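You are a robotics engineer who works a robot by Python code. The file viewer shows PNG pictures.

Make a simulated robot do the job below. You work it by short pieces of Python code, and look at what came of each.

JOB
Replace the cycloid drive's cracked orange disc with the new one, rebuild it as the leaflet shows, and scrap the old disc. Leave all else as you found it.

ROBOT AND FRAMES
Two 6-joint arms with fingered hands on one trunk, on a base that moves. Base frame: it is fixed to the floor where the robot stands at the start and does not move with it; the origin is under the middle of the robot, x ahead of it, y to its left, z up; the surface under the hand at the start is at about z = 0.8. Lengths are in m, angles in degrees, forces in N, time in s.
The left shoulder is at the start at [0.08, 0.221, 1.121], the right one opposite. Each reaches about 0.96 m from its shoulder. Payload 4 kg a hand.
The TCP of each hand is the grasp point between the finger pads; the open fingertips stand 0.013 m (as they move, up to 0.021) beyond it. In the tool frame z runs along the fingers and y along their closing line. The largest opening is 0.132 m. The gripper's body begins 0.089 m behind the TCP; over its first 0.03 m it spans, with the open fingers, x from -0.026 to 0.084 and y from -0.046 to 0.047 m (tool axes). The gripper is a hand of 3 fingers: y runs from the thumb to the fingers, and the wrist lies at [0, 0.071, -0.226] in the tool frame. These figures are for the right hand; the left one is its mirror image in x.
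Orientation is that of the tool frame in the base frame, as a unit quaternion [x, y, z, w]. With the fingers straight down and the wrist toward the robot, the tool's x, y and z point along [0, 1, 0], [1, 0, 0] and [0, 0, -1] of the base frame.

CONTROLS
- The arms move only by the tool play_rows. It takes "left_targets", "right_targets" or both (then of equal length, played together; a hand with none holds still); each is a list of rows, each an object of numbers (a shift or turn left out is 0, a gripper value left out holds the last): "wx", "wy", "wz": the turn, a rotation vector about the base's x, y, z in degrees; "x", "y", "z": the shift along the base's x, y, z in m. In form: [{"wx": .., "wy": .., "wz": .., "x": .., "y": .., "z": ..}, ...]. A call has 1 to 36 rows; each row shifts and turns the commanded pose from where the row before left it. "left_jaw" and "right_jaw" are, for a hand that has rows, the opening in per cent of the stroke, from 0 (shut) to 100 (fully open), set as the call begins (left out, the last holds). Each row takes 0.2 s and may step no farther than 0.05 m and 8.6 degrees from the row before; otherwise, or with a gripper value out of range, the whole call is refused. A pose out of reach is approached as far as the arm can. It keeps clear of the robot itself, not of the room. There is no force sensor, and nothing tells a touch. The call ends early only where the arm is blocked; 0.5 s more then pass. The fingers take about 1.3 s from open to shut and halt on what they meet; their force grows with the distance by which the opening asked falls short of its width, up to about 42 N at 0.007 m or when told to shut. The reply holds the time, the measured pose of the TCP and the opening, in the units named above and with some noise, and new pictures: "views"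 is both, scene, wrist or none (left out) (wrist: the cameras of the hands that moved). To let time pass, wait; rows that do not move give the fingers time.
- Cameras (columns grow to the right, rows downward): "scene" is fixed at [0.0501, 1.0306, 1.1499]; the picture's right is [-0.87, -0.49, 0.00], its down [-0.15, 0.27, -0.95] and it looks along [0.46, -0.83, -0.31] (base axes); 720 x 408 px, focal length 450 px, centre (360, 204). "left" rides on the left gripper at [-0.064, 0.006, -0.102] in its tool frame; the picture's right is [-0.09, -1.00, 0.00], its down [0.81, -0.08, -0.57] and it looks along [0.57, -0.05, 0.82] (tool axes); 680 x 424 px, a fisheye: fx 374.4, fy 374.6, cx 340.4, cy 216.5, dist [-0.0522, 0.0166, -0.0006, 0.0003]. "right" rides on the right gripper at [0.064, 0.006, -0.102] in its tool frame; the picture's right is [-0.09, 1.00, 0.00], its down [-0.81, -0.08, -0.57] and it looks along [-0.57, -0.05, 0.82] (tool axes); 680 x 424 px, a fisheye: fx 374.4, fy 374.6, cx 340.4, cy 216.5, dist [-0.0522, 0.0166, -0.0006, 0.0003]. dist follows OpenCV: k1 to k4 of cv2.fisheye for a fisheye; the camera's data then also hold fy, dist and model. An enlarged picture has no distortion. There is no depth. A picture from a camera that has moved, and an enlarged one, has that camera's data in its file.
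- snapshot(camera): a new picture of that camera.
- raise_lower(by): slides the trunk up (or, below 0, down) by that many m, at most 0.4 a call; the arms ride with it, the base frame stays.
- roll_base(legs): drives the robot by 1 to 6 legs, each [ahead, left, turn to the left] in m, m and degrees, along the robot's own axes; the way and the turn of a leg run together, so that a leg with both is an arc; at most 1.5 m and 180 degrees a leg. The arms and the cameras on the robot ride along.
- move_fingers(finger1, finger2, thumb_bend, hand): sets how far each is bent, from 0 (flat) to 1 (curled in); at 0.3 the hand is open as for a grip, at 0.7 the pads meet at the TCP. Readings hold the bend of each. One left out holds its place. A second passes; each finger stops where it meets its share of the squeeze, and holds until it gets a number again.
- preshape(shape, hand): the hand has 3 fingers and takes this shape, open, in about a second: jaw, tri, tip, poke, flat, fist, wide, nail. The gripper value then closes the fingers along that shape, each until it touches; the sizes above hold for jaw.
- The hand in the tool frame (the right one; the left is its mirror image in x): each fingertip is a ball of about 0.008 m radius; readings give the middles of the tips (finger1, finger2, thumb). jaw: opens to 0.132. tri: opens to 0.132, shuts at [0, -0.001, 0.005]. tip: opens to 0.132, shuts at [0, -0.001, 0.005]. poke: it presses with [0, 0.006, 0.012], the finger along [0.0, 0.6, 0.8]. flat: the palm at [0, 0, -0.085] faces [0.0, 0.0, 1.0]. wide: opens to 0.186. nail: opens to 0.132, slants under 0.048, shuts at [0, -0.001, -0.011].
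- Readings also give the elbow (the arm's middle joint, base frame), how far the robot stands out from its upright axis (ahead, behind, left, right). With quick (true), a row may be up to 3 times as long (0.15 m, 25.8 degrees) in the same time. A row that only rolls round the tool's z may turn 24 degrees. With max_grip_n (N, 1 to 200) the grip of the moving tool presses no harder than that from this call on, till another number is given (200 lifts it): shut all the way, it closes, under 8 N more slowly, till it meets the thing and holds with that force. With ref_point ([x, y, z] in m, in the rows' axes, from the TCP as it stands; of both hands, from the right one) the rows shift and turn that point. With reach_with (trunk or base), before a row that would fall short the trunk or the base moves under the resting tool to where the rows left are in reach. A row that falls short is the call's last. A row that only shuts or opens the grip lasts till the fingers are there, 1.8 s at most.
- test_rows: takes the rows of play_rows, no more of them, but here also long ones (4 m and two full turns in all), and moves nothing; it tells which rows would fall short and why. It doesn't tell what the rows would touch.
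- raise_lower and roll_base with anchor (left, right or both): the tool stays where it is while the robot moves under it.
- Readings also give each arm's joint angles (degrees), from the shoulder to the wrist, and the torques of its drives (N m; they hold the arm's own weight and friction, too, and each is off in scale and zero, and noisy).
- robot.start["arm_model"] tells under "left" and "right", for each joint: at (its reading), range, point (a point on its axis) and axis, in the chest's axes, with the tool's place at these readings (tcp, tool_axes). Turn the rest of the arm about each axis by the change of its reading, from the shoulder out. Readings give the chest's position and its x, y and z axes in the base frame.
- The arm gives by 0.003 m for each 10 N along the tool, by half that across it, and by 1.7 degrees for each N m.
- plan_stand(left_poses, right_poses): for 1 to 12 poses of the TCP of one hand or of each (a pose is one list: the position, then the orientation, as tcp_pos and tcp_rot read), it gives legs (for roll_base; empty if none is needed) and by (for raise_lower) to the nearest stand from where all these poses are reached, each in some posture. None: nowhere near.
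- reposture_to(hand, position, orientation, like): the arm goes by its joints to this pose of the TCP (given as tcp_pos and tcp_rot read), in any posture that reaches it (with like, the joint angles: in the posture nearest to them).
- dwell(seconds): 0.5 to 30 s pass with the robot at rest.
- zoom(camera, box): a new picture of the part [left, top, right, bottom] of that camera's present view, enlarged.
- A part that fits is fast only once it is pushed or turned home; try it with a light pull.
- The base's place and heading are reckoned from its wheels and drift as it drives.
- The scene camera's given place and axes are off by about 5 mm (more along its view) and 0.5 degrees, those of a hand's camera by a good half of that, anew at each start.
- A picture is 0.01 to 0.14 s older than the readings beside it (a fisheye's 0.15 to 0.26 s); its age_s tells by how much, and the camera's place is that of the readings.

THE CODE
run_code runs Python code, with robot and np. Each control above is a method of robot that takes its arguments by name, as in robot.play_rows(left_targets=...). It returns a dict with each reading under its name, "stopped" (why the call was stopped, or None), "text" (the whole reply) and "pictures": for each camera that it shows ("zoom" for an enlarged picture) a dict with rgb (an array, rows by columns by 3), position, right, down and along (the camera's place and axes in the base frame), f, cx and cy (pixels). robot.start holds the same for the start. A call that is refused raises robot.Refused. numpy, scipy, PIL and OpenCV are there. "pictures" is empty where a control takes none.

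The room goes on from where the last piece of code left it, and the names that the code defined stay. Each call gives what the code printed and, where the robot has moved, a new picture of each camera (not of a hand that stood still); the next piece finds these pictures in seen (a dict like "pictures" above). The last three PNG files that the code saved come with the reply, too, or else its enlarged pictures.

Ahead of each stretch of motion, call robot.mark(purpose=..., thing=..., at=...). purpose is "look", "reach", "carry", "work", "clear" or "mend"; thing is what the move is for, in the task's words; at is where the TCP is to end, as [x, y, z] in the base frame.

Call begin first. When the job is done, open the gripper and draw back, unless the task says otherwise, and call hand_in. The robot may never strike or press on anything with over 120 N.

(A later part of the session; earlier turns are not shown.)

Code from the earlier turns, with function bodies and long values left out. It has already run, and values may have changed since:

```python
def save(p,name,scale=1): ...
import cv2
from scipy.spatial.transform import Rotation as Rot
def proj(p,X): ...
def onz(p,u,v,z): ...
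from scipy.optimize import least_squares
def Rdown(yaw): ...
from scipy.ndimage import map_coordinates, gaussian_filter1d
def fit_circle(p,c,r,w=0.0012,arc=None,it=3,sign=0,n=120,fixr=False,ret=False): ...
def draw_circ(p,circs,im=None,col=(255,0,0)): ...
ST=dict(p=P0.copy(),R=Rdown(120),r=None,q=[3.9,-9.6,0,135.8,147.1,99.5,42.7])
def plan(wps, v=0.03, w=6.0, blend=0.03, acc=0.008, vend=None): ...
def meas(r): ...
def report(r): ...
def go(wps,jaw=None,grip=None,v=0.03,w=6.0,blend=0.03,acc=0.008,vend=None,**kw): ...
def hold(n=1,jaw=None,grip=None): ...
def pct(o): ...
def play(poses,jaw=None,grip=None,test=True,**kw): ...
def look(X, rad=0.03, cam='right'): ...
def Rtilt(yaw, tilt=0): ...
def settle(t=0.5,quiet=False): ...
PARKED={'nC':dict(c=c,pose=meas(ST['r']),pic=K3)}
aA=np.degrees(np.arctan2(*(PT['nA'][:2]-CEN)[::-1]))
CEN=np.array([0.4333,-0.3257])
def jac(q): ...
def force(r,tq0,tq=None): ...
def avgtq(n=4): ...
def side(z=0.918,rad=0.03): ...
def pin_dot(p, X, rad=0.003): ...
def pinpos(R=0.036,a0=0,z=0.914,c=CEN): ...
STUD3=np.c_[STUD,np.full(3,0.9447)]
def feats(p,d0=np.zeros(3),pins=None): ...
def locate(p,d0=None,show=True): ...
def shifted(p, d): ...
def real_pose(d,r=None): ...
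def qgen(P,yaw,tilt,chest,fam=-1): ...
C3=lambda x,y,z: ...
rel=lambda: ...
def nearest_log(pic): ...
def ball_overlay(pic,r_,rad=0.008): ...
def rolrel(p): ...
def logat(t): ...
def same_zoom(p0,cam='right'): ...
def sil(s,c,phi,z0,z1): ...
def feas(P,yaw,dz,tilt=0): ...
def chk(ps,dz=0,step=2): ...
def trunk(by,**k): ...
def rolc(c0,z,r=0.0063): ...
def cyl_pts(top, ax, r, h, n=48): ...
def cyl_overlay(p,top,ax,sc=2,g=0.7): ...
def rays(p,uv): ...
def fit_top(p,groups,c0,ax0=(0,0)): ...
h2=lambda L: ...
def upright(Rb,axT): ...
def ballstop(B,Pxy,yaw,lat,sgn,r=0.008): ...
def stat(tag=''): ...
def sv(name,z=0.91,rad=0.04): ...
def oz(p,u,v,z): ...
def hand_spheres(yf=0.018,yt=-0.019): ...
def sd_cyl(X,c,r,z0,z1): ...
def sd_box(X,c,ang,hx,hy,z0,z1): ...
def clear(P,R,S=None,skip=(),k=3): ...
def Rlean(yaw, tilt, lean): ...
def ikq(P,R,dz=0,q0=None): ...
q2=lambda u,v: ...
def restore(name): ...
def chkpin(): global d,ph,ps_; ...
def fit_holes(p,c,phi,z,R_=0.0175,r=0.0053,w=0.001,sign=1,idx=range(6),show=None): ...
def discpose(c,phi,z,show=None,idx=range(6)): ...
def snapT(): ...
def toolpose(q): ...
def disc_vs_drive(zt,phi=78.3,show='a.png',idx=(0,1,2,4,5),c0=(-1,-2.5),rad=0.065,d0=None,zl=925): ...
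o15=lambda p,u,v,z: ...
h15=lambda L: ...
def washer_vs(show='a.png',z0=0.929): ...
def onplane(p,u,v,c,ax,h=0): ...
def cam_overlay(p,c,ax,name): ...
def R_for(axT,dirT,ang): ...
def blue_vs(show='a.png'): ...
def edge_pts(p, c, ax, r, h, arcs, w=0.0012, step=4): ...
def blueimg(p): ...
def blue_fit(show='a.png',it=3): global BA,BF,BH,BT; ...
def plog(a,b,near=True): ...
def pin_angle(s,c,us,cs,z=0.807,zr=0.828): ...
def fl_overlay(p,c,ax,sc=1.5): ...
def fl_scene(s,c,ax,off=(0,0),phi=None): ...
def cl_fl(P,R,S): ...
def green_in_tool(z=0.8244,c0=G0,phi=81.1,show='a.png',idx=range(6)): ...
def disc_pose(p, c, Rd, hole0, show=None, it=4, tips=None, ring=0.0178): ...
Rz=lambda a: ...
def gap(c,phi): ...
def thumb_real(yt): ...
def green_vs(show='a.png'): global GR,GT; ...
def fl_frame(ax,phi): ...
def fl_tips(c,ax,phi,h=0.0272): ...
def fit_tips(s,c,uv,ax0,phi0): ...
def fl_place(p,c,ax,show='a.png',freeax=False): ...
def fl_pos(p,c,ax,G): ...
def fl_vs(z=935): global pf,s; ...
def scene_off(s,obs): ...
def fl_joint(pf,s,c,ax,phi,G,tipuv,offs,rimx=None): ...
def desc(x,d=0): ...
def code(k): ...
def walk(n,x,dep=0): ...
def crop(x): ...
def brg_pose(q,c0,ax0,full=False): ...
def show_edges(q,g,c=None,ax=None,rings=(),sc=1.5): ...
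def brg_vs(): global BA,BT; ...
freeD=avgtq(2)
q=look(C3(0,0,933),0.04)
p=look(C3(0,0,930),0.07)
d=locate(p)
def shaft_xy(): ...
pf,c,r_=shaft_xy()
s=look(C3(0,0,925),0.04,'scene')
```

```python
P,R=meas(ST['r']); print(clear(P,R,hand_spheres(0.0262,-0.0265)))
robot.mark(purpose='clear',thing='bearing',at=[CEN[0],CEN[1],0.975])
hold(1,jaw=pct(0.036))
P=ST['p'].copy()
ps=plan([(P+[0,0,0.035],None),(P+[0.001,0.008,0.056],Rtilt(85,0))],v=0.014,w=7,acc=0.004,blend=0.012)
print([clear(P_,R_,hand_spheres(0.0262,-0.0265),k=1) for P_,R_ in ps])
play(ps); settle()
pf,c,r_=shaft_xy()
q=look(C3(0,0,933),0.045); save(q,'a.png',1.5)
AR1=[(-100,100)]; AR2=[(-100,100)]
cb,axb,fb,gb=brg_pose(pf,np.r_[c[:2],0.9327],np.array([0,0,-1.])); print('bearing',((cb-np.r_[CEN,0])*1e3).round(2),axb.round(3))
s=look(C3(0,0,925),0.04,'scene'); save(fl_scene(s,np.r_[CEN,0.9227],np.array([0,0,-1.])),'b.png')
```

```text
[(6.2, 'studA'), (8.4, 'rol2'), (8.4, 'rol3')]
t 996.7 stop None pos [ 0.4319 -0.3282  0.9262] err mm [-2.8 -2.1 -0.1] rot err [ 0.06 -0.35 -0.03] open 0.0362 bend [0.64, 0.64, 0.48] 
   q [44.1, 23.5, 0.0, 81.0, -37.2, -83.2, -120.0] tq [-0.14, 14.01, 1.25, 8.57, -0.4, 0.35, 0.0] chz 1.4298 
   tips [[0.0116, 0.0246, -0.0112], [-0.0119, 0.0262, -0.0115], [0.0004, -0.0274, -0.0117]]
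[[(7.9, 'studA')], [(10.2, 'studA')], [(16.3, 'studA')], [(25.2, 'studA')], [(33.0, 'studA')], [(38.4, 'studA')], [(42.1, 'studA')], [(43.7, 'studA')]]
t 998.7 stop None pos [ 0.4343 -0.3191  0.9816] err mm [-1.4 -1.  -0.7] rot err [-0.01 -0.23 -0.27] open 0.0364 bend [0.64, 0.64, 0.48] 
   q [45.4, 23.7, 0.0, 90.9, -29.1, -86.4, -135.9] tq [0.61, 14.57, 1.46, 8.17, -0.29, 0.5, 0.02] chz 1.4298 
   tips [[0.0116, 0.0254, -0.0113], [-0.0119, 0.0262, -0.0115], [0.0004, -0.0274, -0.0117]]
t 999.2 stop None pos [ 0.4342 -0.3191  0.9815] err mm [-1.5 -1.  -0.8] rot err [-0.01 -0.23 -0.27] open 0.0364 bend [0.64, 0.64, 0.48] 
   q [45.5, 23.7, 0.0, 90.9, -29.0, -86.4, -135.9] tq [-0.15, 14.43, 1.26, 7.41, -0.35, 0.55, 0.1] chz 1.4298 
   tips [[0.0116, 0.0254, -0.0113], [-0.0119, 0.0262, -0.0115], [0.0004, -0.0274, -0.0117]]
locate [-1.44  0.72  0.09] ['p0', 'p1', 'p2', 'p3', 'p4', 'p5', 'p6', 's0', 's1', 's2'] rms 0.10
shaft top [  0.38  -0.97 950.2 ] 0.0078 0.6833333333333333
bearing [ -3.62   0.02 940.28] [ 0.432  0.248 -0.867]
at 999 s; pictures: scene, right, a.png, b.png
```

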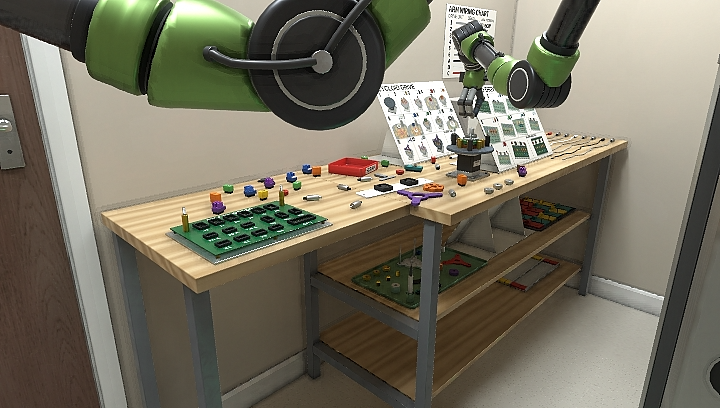

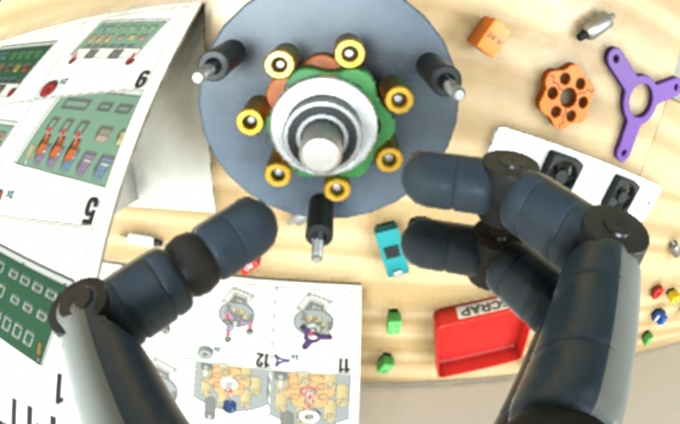

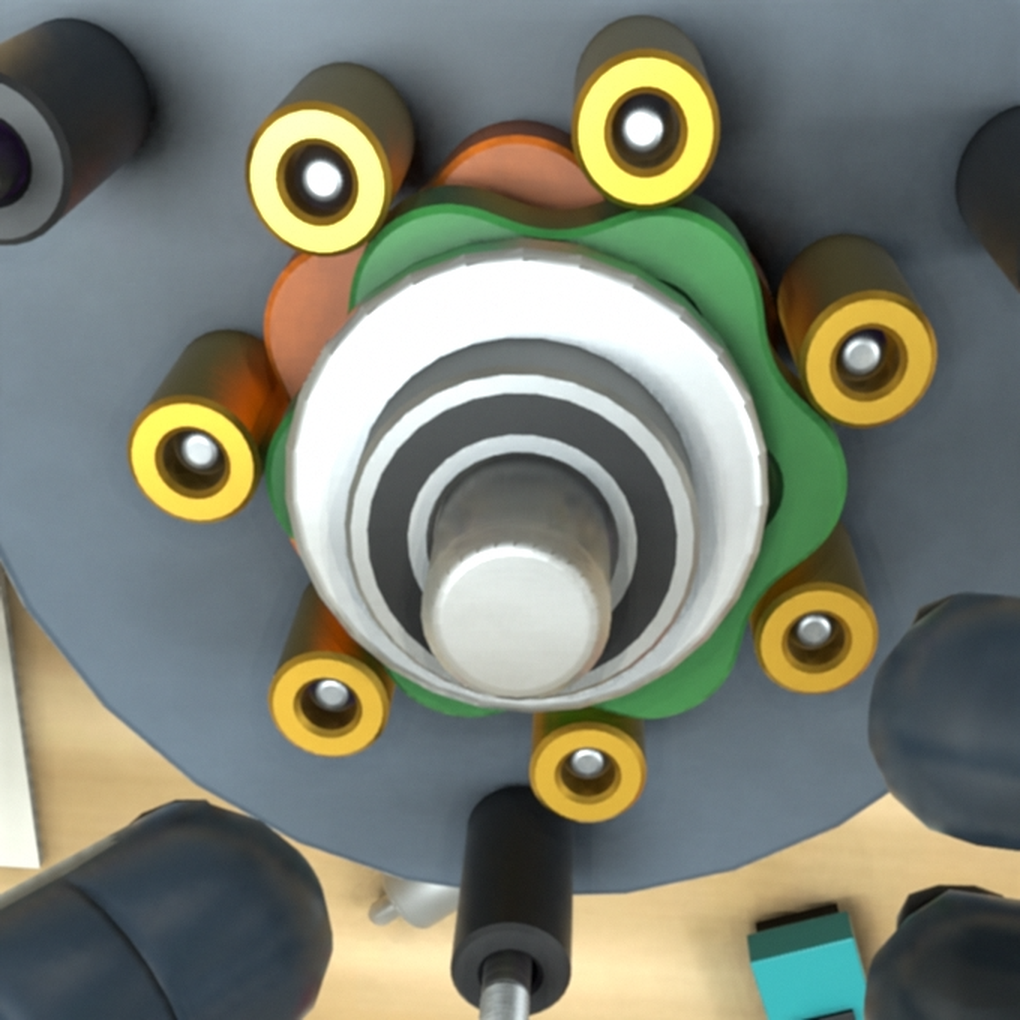

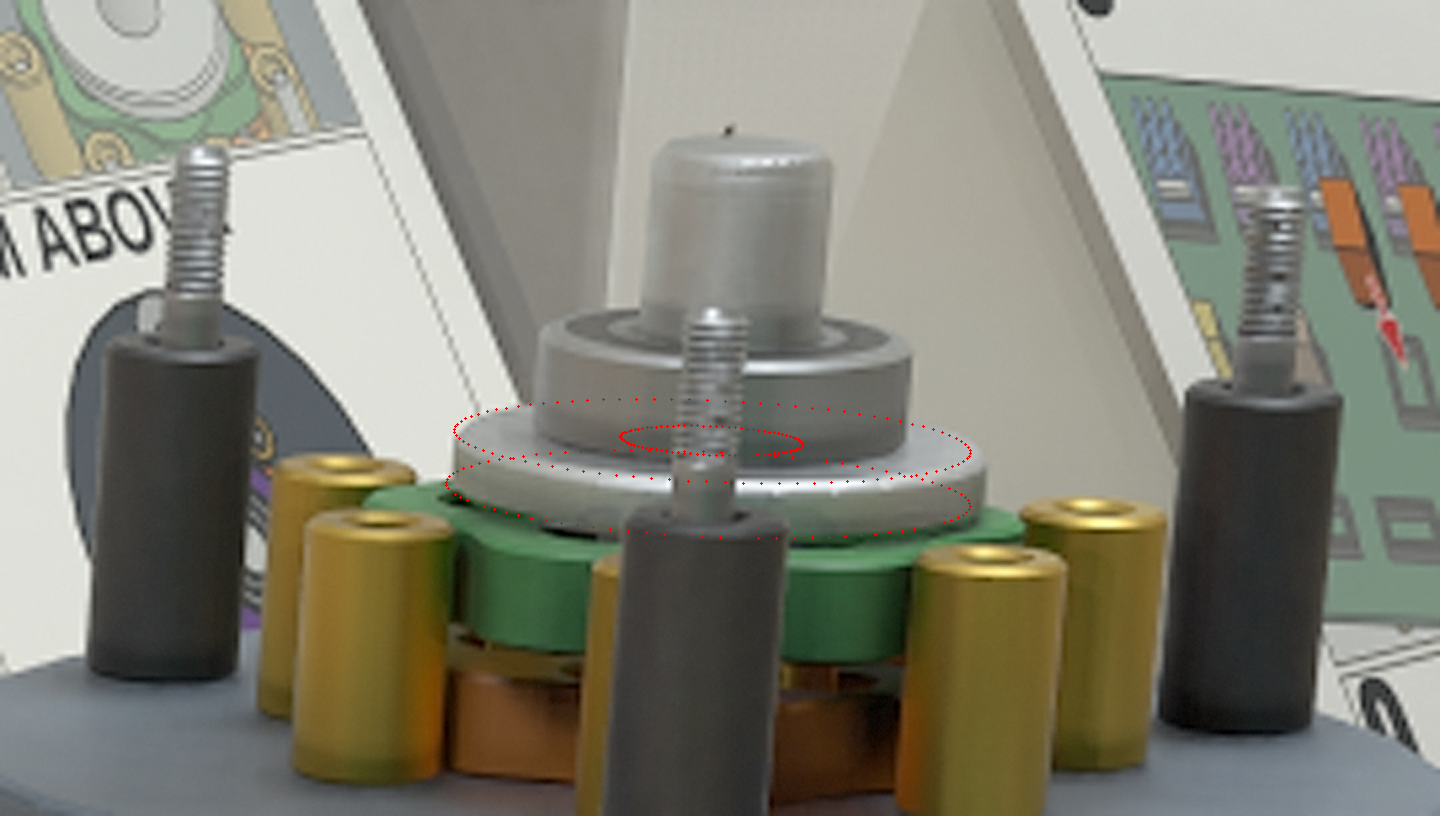

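```python
robot.mark(purpose='reach',thing='purple spider',at=[0.4753,-0.0105,0.8142])
Pp,Rp=PARKED['spider']['pose']; print(Pp,np.degrees(np.arctan2(Rp[1,1],Rp[0,1])),aA)
ps=plan([((0.445,-0.22,0.985),None),((0.468,-0.07,0.93),Rdown(104.7)),((0.4765,-0.009,0.90),Rdown(104.7)),((0.4765,-0.009,0.856),Rdown(104.7))],v=0.035,acc=0.008,vend=0.006,blend=0.04)
print(len(ps),chk(ps)); print(min(clear(P_,R_,hand_spheres(0.03,-0.031),skip=('bench',))[0] for P_,R_ in ps))
play(ps)
r=robot.preshape(shape='jaw',hand='right'); report(r); settle()
q=look(np.array([0.480,-0.028,0.81]),0.08); save(q,'a.png',1.5)
save(PARKED['spider']['pic'],'b.png',1.5)
```

```text
[ 0.4753 -0.0105  0.8142] 104.70520187356902 104.98779929441596
16 [(91, -86, 0.0), (95, -89, 0.0), (102, -94, 0.0), (107, -92, 0.0), (109, -89, 0.0), (108, -89, 0.0), (104, -87, 0.0), (101, -84, 0.0), (100, -83, 0.0)]
(39.6, 'studA')
t 1003.5 stop None pos [ 0.4745 -0.0104  0.8545] err mm [-2.  -1.4 -1.5] rot err [-0.07 -0.36 -0.45] open 0.0364 bend [0.64, 0.64, 0.48] 
   q [8.8, -0.3, 0.0, 101.1, -36.3, -83.5, -114.8] tq [0.2, 6.5, 1.35, 7.76, -0.39, 0.45, 0.07] chz 1.4278 
   tips [[0.0116, 0.0254, -0.0113], [-0.0119, 0.0262, -0.0115], [0.0004, -0.0274, -0.0117]]
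t 1004.4 stop None pos [ 0.4745 -0.0104  0.8544] err mm [-2.  -1.4 -1.6] rot err [-0.07 -0.36 -0.45] open 0.1305 bend [0.3, 0.3, 0.3] 
   q [8.8, -0.3, 0.0, 101.1, -36.3, -83.5, -114.8] tq [0.02, 7.04, 1.55, 8.06, -0.48, 0.4, 0.05] chz 1.4278 
   tips [[0.0119, 0.073, 0.0046], [-0.012, 0.0719, 0.0048], [-0.0004, -0.0734, 0.0045]]
t 1004.9 stop None pos [ 0.4745 -0.0104  0.8544] err mm [-2.  -1.4 -1.6] rot err [-0.07 -0.36 -0.45] open 0.132 bend [0.3, 0.3, 0.29] 
   q [8.8, -0.3, 0.0, 101.1, -36.3, -83.5, -114.8] tq [0.13, 7.36, 1.24, 8.15, -0.44, 0.39, 0.06] chz 1.4278 
   tips [[0.0122, 0.0736, 0.0049], [-0.0111, 0.0735, 0.0053], [0.0004, -0.0748, 0.0045]]
at 1005 s; pictures: scene, right, a.png, b.png
```

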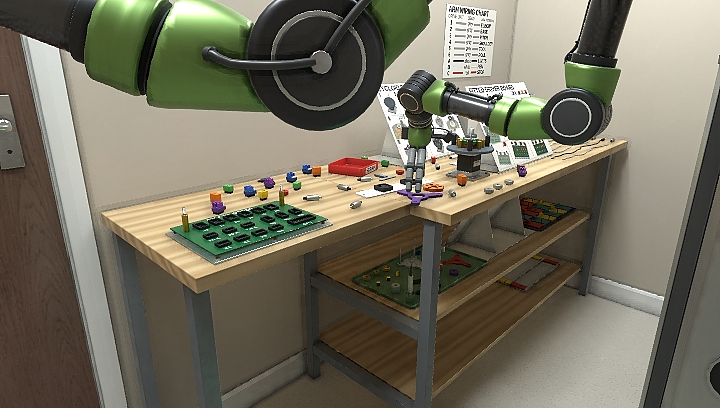

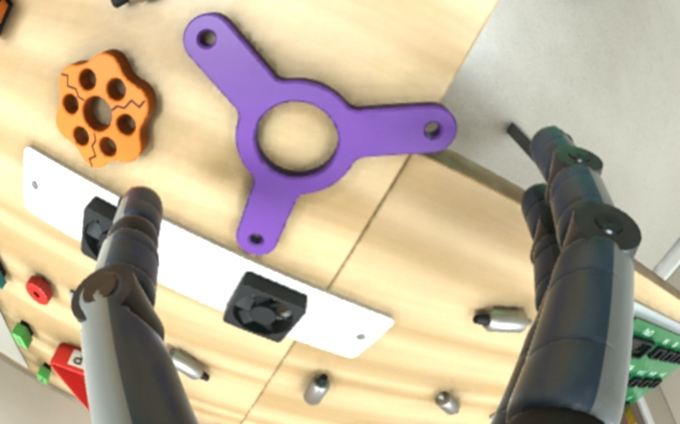

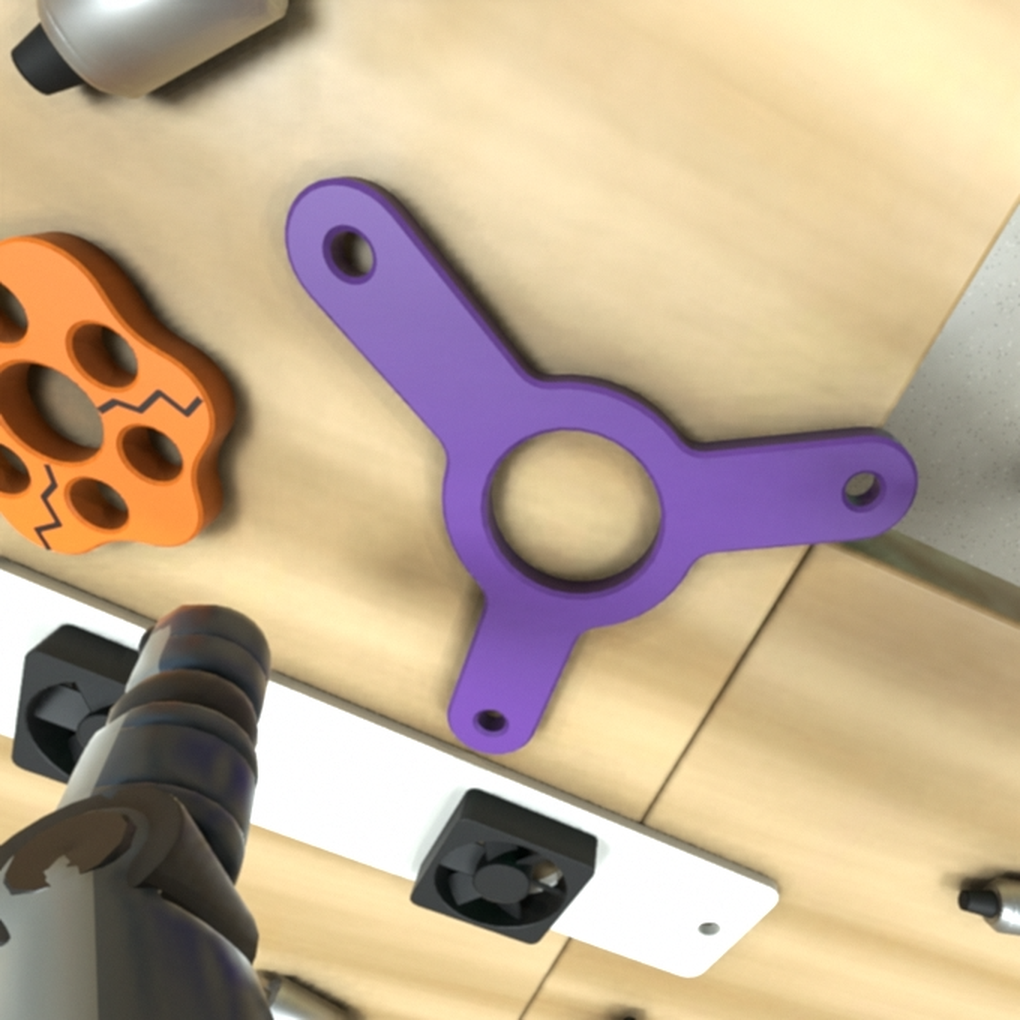

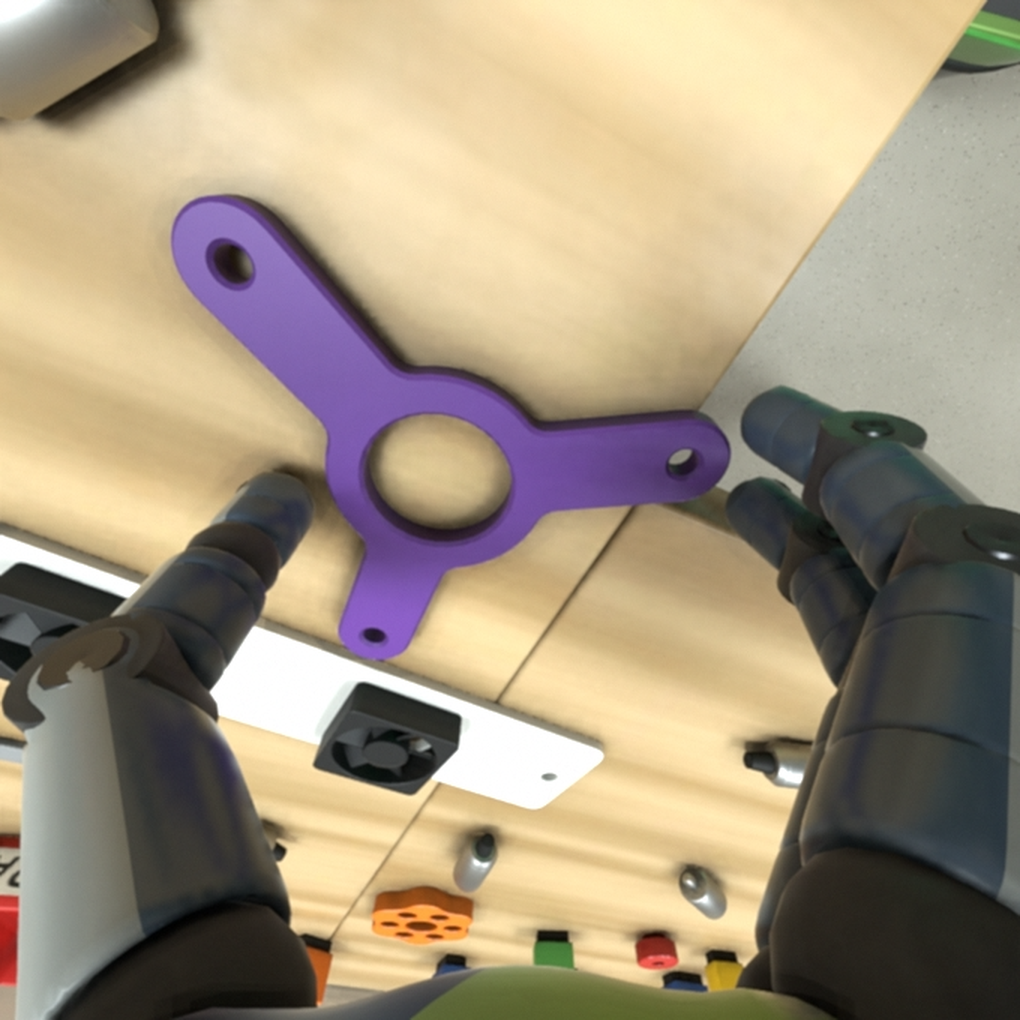

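```python
ZS=0.8101
def sp_fit(q,uvs,z):
    out=[]
    for (u,v),r0 in zip(uvs,(0.0044,0.0044,0.0044,0.0186)):
        c=onz(q,u/1.5,v/1.5,z); c,r_,i_=fit_circle(q,c,r0,w=0.0009,it=4); out.append((c,r_)); print(c,round(r_*1e3,2),round(i_,2))
    H=np.array([o[0] for o in out[:3]]); m=H.mean(0); print('mean',m,'radii',np.linalg.norm(H-m,axis=1).round(4),'ang',np.degrees(np.arctan2(*(H-m)[:,1::-1].T)).round(2))
    return out
o1=sp_fit(q,[(861,489),(491,720),(349,255),(574,515)],ZS)
o2=sp_fit(PARKED['spider']['pic'],[(682,462),(373,635),(231,264),(438,480)],ZS)
H=np.array(STUD3); m=H.mean(0); print('studs mean',m,'radii',np.linalg.norm(H-m,axis=1).round(4),'ang',np.degrees(np.arctan2(*(H-m)[:,1::-1].T)).round(2))
save(draw_circ(q,o1),'a.png',1.5)
z=look(o1[0][0],0.016); save(z,'b.png')
```

```text
[0.4627 0.0287 0.8101] 4.43 1.0
[ 0.5339 -0.0426  0.8101] 3.34 0.79
[ 0.4368 -0.0692  0.8101] 4.42 1.0
[ 0.4774 -0.0281  0.8101] 17.93 0.59
mean [ 0.4778 -0.0277  0.8101] radii [0.0584 0.0581 0.0584] ang [ 104.98  -14.87 -134.67]
[0.4636 0.0284 0.8101] 4.35 0.88
[ 0.534  -0.0431  0.8101] 3.15 0.71
[ 0.4374 -0.0695  0.8101] 4.39 1.0
[ 0.4779 -0.0282  0.8101] 17.54 0.73
mean [ 0.4783 -0.0281  0.8101] radii [0.0584 0.0577 0.0583] ang [ 104.64  -15.09 -134.66]
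studs mean [ 0.4335 -0.3256  0.9447] radii [0.0589 0.0588 0.0589] ang [ 104.92  -15.04 -135.  ]
at 1005 s; pictures: a.png, b.png
```

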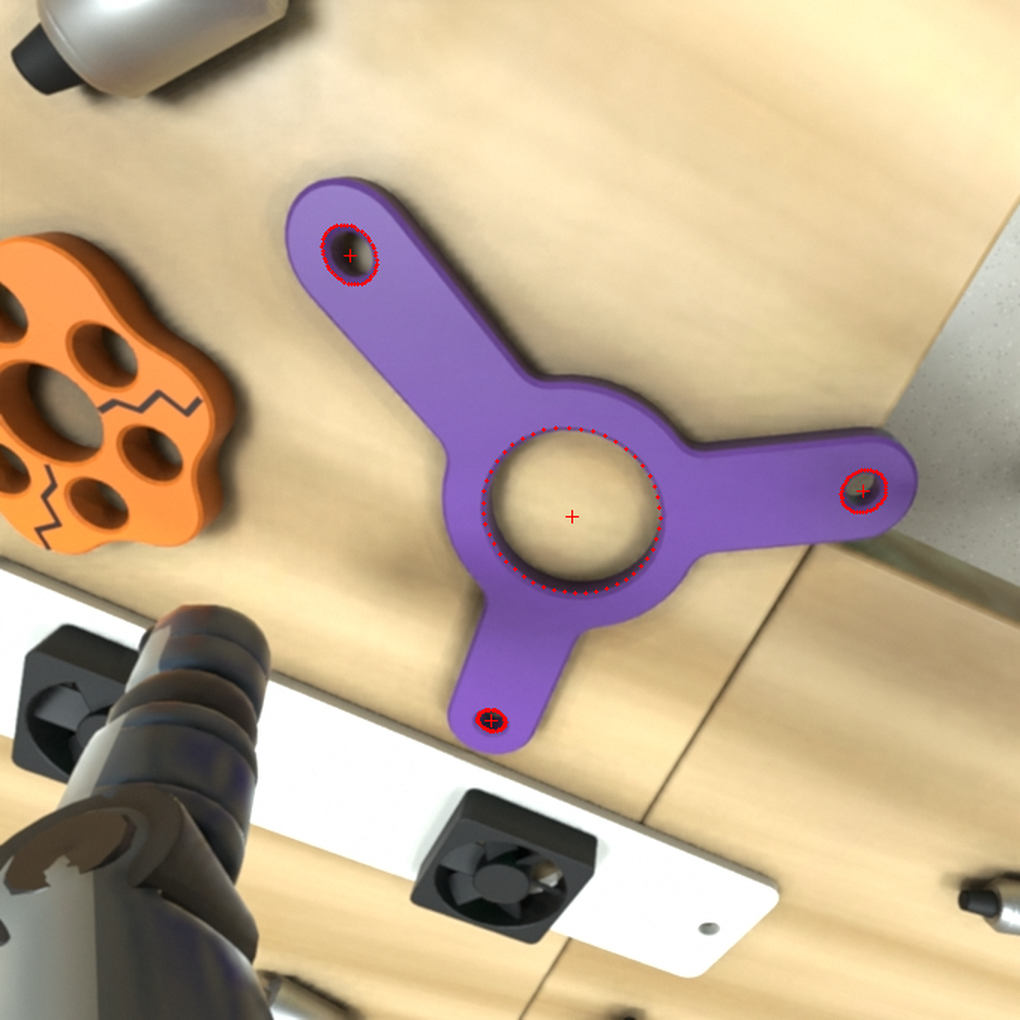

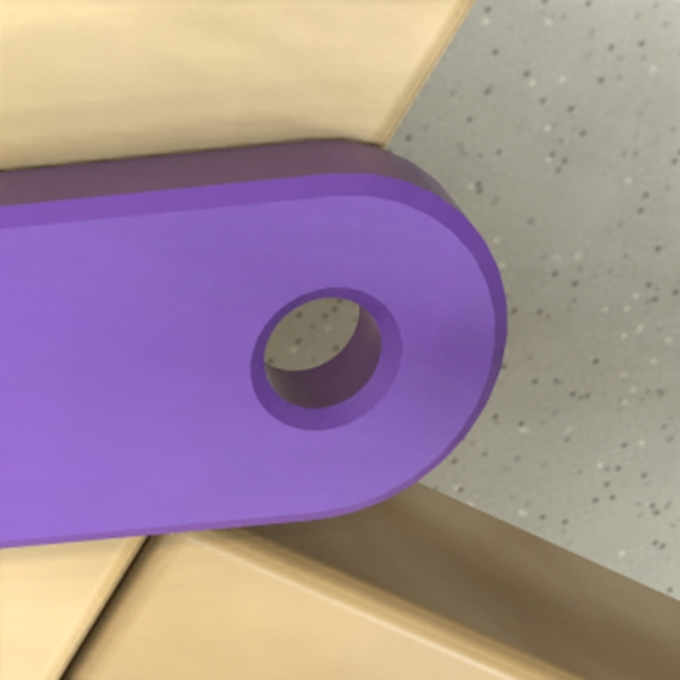

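```python
def sp_ct(q,c0,ang=105,z=ZS):
    Hs=[]
    for a in (ang,ang+120):
        h=np.r_[np.array(c0[:2])+0.0587*np.array([np.cos(np.radians(a)),np.sin(np.radians(a))]),z]
        c,r_,i_=fit_circle(q,h,0.0044,w=0.0009,it=4); Hs.append(c)
    v=Hs[0]-Hs[1]; a=np.degrees(np.arctan2(v[1],v[0]))+30; m=(Hs[0]+Hs[1])/2
    c=m-0.0587/2*np.array([np.cos(np.radians(a+60)),np.sin(np.radians(a+60)),0]); return c,a,np.linalg.norm(v)
cs=[]
for k in range(3):
    q=look(np.array([0.478,-0.028,0.81]),0.08); c,a,L=sp_ct(q,(0.4778,-0.0277)); P,R=toolpose(q); print(c,round(a,2),round(L,4),P.round(4)); cs.append(np.r_[c-P,a])
cs=np.mean(cs,0); print(cs)
want=0.0188*Rdown(cs[3])[:2,1]
sh=cs[:2]+want; print('shift',sh)
freeB=avgtq(2)
P=ST['p'].copy(); Pm=meas(ST['r'])[0]
go([(np.r_[P[:2]+sh,P[2]-(Pm[2]-0.8175)],Rdown(cs[3]+0.3))],jaw=pct(0.102),v=0.012,acc=0.004,vend=0.003); settle()
q=look(np.array([0.478,-0.020,0.81]),0.08); c,a,L=sp_ct(q,(0.4778,-0.0277)); P,R=toolpose(q); print(c,round(a,2),round(L,4),'in tool',(R.T@(c-P)*1e3).round(1)); save(q,'a.png',1.5)
print(force(ST['r'],freeB))
s=look(np.array([0.475,-0.015,0.815]),0.04,'scene'); save(s,'b.png',1.5)
```

```text
[ 0.4781 -0.0278  0.8101] 105.17 0.1013 [ 0.4748 -0.0097  0.8548]
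[ 0.4781 -0.0278  0.8101] 105.17 0.1013 [ 0.4748 -0.0097  0.8548]
[ 0.4781 -0.0278  0.8101] 105.17 0.1013 [ 0.4748 -0.0097  0.8548]
[  0.0033  -0.0181  -0.0447 105.1703]
shift [-0.0016  0.    ]
t 1007.6 stop None pos [ 0.4752 -0.0117  0.8194] err mm [ 0.3 -2.7  0.3] rot err [ 0.02 -0.11  0.04] open 0.1011 bend [0.39, 0.39, 0.39] 
   q [8.9, -0.6, 0.0, 95.5, -36.6, -78.2, -112.2] tq [0.56, 6.94, 1.4, 7.89, -0.43, 0.44, 0.09] chz 1.4278 
   tips [[0.0118, 0.0592, 0.0051], [-0.0117, 0.0592, 0.0052], [-0.0004, -0.0597, 0.003]]
t 1008.1 stop None pos [ 0.4754 -0.0118  0.8195] err mm [ 0.5 -2.8  0.4] rot err [ 0.02 -0.11  0.04] open 0.1012 bend [0.39, 0.39, 0.39] 
   q [8.9, -0.6, 0.0, 95.5, -36.6, -78.2, -112.2] tq [0.18, 6.72, 1.57, 8.22, -0.46, 0.39, 0.04] chz 1.4278 
   tips [[0.0118, 0.0592, 0.0051], [-0.0117, 0.0592, 0.0052], [-0.0004, -0.0597, 0.003]]
[ 0.4779 -0.028   0.8101] 105.05 0.1005 in tool [  0.9 -18.2   7.8]
(array([ 0.3, -0. , -0.5]), array([ 0.07, -0.24,  0.1 ,  0.03,  0.05, -0.05]))
at 1008 s; pictures: scene, right, a.png, b.png
```

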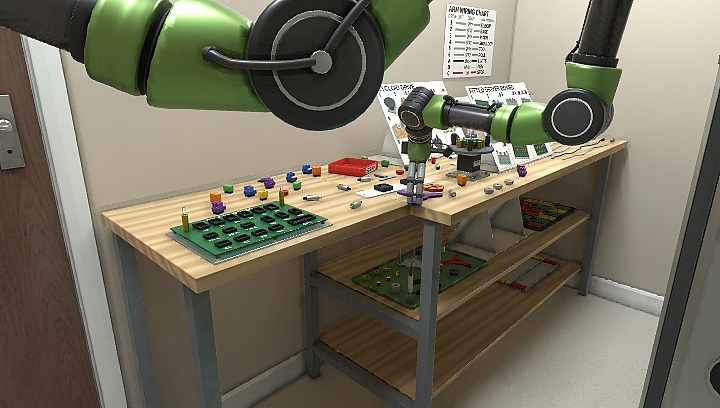

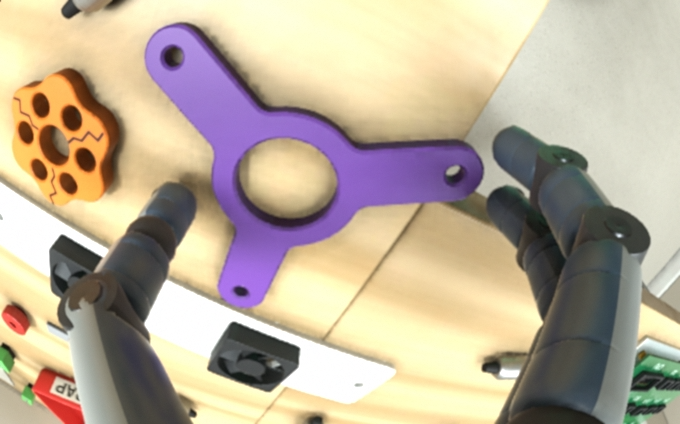

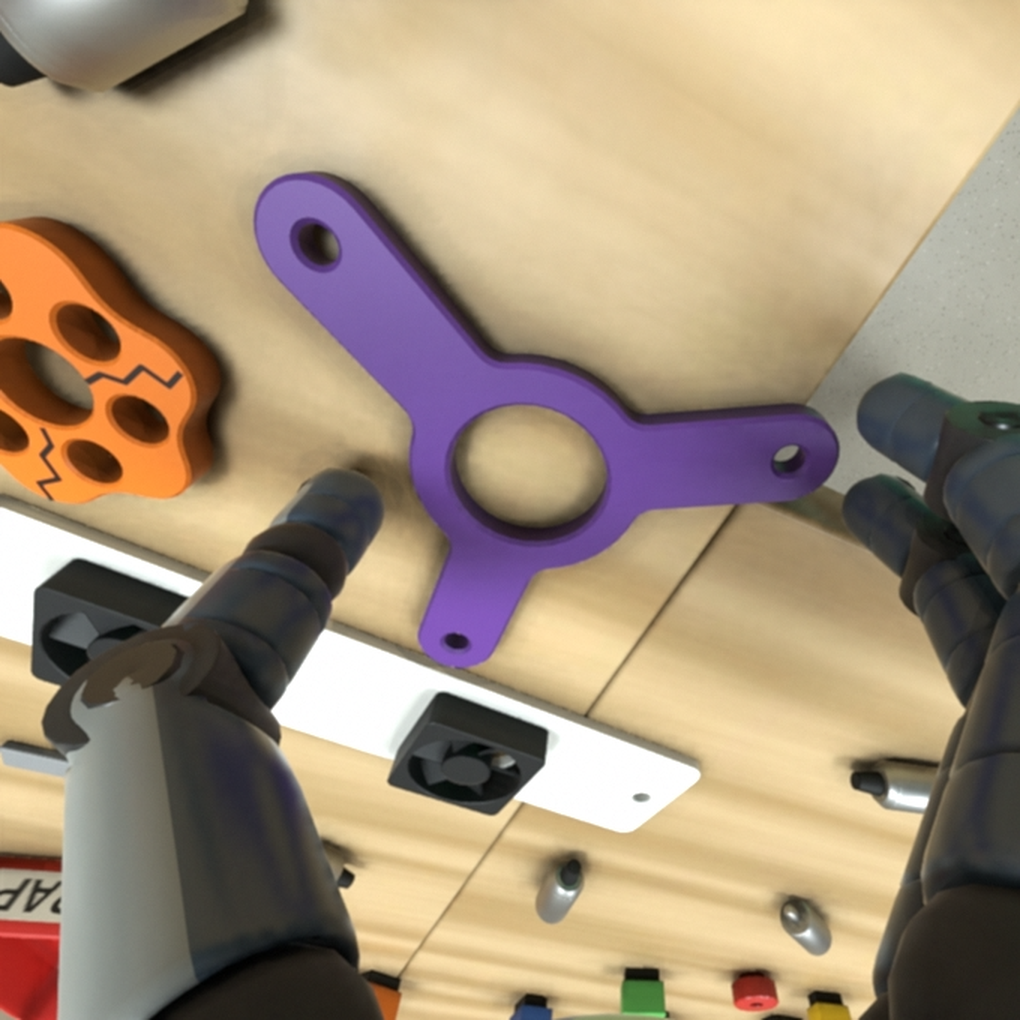

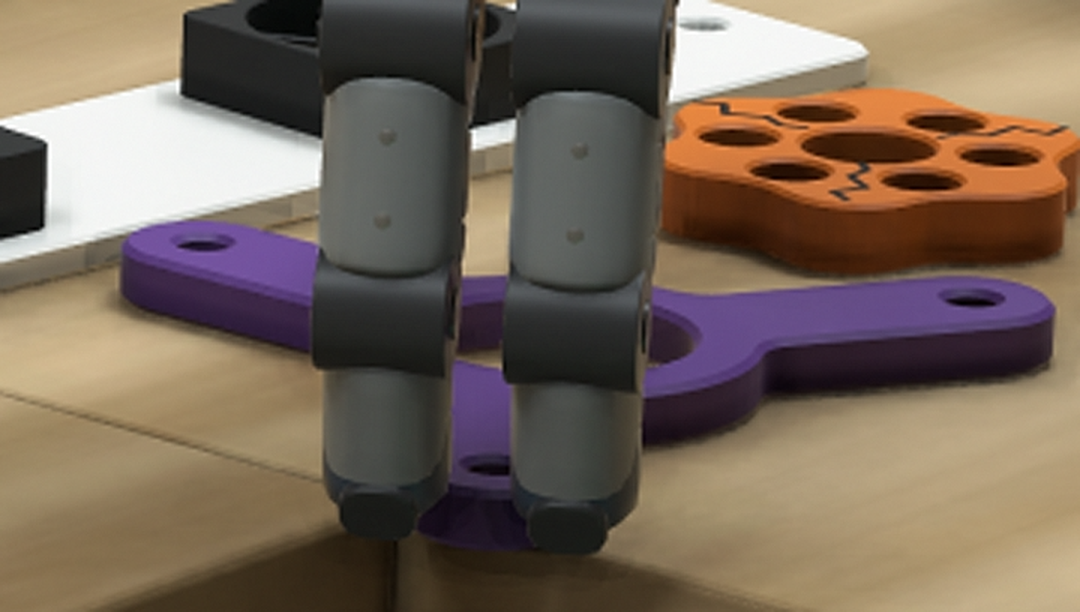

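```python
trunk(-0.0054); print(force(ST['r'],freeB))
hold(1,jaw=0,grip=10); settle(); print(force(ST['r'],freeB))
q=look(np.array([0.478,-0.020,0.81]),0.08); save(q,'a.png',1.5)
s=look(np.array([0.475,-0.015,0.815]),0.04,'scene'); save(s,'b.png',1.5)
```

```text
t 1008.8 stop None pos [ 0.4729 -0.0106  0.8132] err mm [-2.  -1.6 -0.5] rot err [ 0.02 -0.11  0.04] open 0.1012 bend [0.39, 0.39, 0.39] 
   q [8.8, -0.7, 0.0, 95.7, -36.7, -78.3, -112.2] tq [-0.18, 6.79, 1.49, 8.26, -0.44, 0.28, 0.1] chz 1.4227 
   tips [[0.0118, 0.0592, 0.0051], [-0.0117, 0.0592, 0.0052], [-0.0004, -0.0597, 0.003]]
(array([ 0.6, -0.6, -1.1]), array([-0.12, -0.18,  0.03, -0.02, -0.01,  0.02]))
t 1010.1 stop None pos [ 0.4732 -0.0098  0.8132] err mm [-1.7 -0.8 -0.5] rot err [-0.1  -0.13  0.04] open 0.0868 bend [0.44, 0.44, 0.44] 
   q [8.8, -0.6, 0.0, 95.7, -36.7, -78.3, -112.2] tq [-0.03, 5.95, 1.37, 7.06, -0.19, 0.28, 0.07] chz 1.4229 
   tips [[0.0122, 0.0503, 0.0051], [-0.0116, 0.0527, 0.0058], [-0.0001, -0.0524, 0.0033]]
t 1010.6 stop None pos [ 0.4731 -0.0096  0.8131] err mm [-1.8 -0.6 -0.6] rot err [-0.1  -0.13  0.04] open 0.0864 bend [0.44, 0.44, 0.44] 
   q [8.8, -0.6, 0.0, 95.7, -36.7, -78.3, -112.2] tq [0.03, 6.62, 1.44, 6.68, -0.21, 0.23, 0.05] chz 1.4229 
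   tips [[0.0122, 0.0503, 0.0051], [-0.012, 0.051, 0.0045], [-0.0001, -0.0524, 0.0033]]
(array([ 0.4, -0.3,  2.4]), array([ 0.04,  0.93, -0.31,  0.02, -0.01, -0.04]))
at 1011 s; pictures: scene, right, left, a.png, b.png
```

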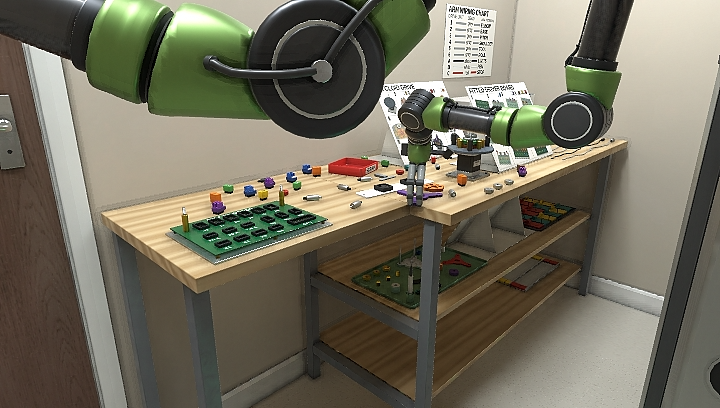

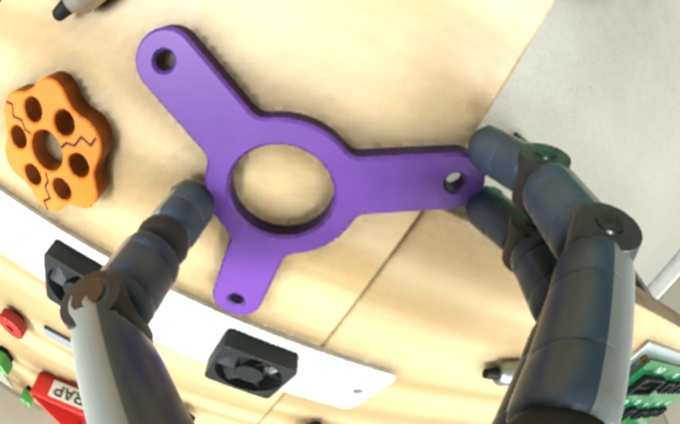

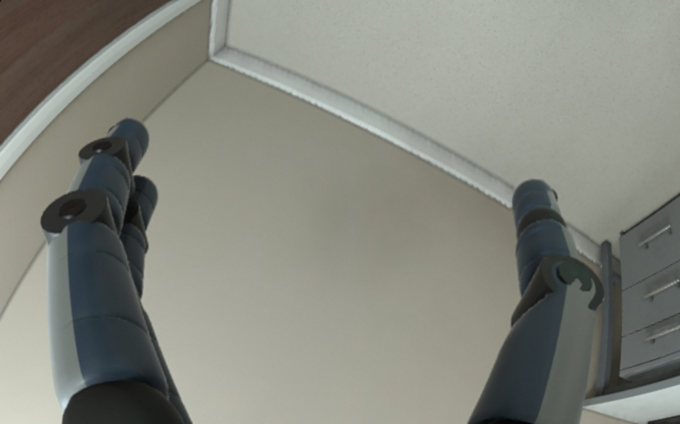

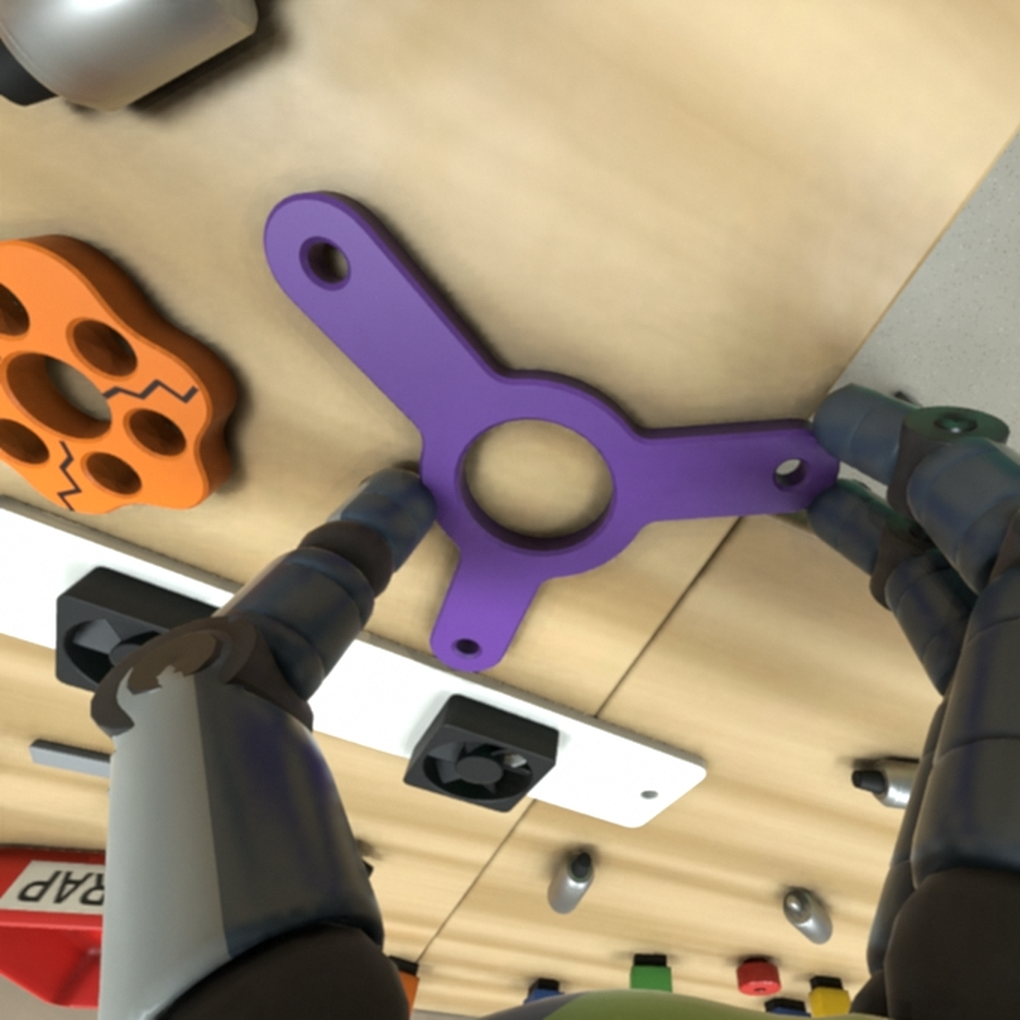

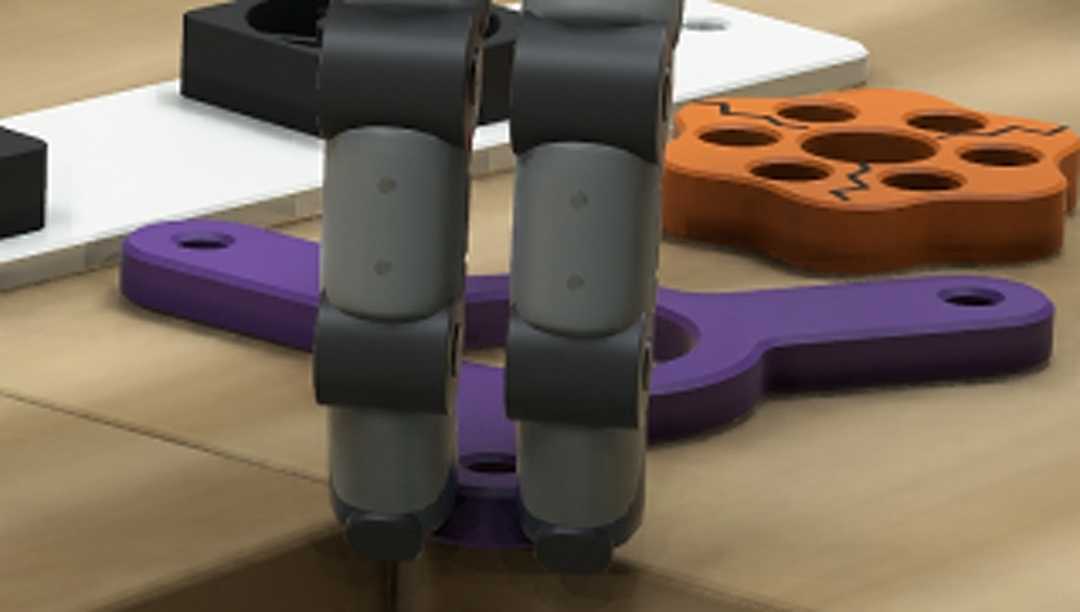

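```python
robot.mark(purpose='carry',thing='purple spider',at=[0.4284,-0.3071,0.9365])
go([(ST['p']+[0,0,0.025],None)],v=0.007,acc=0.002); settle()
RH=0.05885
def circ_edges(p,c,Rm,r,w,angs):
    img=p['rgb'].astype(float); out=[]; H,W=img.shape[:2]
    for t in np.radians(angs):
        rr=r+np.linspace(-w,w,41); X=c+np.outer(rr,np.cos(t)*Rm[:,0]+np.sin(t)*Rm[:,1]); uv=proj(p,X)
        if uv.min()<2 or uv[:,0].max()>W-3 or uv[:,1].max()>H-3: continue
        I=np.stack([map_coordinates(img[...,j],[uv[:,1],uv[:,0]],order=1,mode='nearest') for j in range(3)],-1)
        g=np.linalg.norm(gaussian_filter1d(I,1.5,axis=0,order=1),axis=1); k=g[2:-2].argmax()+2
        if 2<k<38: out.append(uv[k])
    return np.array(out)
def sp_pose(cT,RT,show=True):
    # spider frame: x along the held arm, z up; pose kept in the tool frame; one enlarged picture per feature
    P0,R0=meas(ST['r']); loc=[np.array([RH*np.cos(a),RH*np.sin(a),0]) for a in np.radians([0,120,240])]+[np.zeros(3)]
    rad=[0.00445]*3+[0.0187]; pics=[]
    for l,r_ in zip(loc,rad):
        p=look(P0+R0@(cT+RT@l),r_*1.6+0.004); P,R=toolpose(p)
        pt=dict(p); pt['position']=R.T@(p['position']-P)
        for k in ('right','down','along'): pt[k]=R.T@p[k]
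        pics.append(pt)
    for w in (0.0016,0.0009,0.0005,0.0004):
        E=[circ_edges(p,cT+RT@l,RT,r_,w,np.arange(0,360,6)) for p,l,r_ in zip(pics,loc,rad)]
        def res(x):
            c=cT+x[:3]/1e3; Rm=RT@Rot.from_rotvec(x[3:6]/100).as_matrix(); out=[]
            for i,(p,l,r_,uv) in enumerate(zip(pics,loc,rad,E)):
                D=rays(p,uv); O=p['position']; cc=c+Rm@l; n=Rm[:,2]; t=((cc-O)@n)/(D@n); X=O+D*t[:,None]
                out+=list((np.linalg.norm(X-cc,axis=1)-r_)*1e3-(x[6] if i==3 else 0))
            return np.array(out)
        s=least_squares(res,np.zeros(7),loss='cauchy',f_scale=0.1)
        cT=cT+s.x[:3]/1e3; RT=RT@Rot.from_rotvec(s.x[3:6]/100).as_matrix()
    if show:
        print('hub in tool',(cT*1e3).round(2),'arm',RT[:,0].round(4),'up',RT[:,2].round(4),'bore',round(s.x[6],2),'rms',np.sqrt(np.median(s.fun**2)).round(3),'inl',np.mean(np.abs(s.fun)<0.15).round(2))
        ims=[]
        for p,l,r_,uv in zip(pics,loc,rad,E):
            im=np.ascontiguousarray(cv2.resize(p['rgb'],(680,680)) if p['rgb'].shape[:2]!=(680,680) else p['rgb'].copy()); t=np.linspace(0,2*np.pi,60)
            for u,v in proj(p,cT+RT@l+(r_+(s.x[6]/1e3 if r_>0.01 else 0))*(np.outer(np.cos(t),RT[:,0])+np.outer(np.sin(t),RT[:,1]))): cv2.circle(im,(int(u),int(v)),1,(255,255,0),-1)
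            ims.append(im)
        save(np.vstack([np.hstack(ims[:2]),np.hstack(ims[2:])]),'a.png',0.8)
    return cT,RT
cT=np.array([0,-0.0185,0.003]); RT=np.array([[0,1,0],[1,0,0],[0,0,-1.]])
cT,RT=sp_pose(cT,RT)
s=look(np.array([0.475,-0.015,0.83]),0.04,'scene'); save(s,'b.png',1.5)
```

```text
t 1012.6 stop None pos [ 0.4725 -0.011   0.8379] err mm [-2.4 -2.  -0.8] rot err [ 0.02 -0.11  0.04] open 0.0413 bend [0.57, 0.57, 0.58] 
   q [8.8, -0.7, 0.0, 99.7, -36.2, -81.5, -114.6] tq [0.5, 6.64, 1.48, 8.07, -0.46, 0.43, 0.08] chz 1.4229 
   tips [[0.0117, 0.0285, 0.0052], [-0.0125, 0.0295, 0.0051], [0.0009, -0.0297, 0.004]]
t 1013.1 stop None pos [ 0.4724 -0.011   0.8378] err mm [-2.5 -2.  -0.9] rot err [ 0.02 -0.11  0.04] open 0.0257 bend [0.62, 0.62, 0.62] 
   q [8.8, -0.7, 0.0, 99.7, -36.2, -81.5, -114.6] tq [-0.14, 6.76, 1.57, 8.31, -0.4, 0.39, 0.09] chz 1.4229 
   tips [[0.0116, 0.0217, 0.0059], [-0.012, 0.0223, 0.0053], [0.0007, -0.0219, 0.0035]]
hub in tool [ -0.17 -18.87   4.55] arm [ 0.0142  0.9998 -0.0109] up [ 0.0378 -0.0115 -0.9992] bore -0.07 rms 0.151 inl 0.5
at 1014 s; pictures: scene, right, a.png, b.png
```

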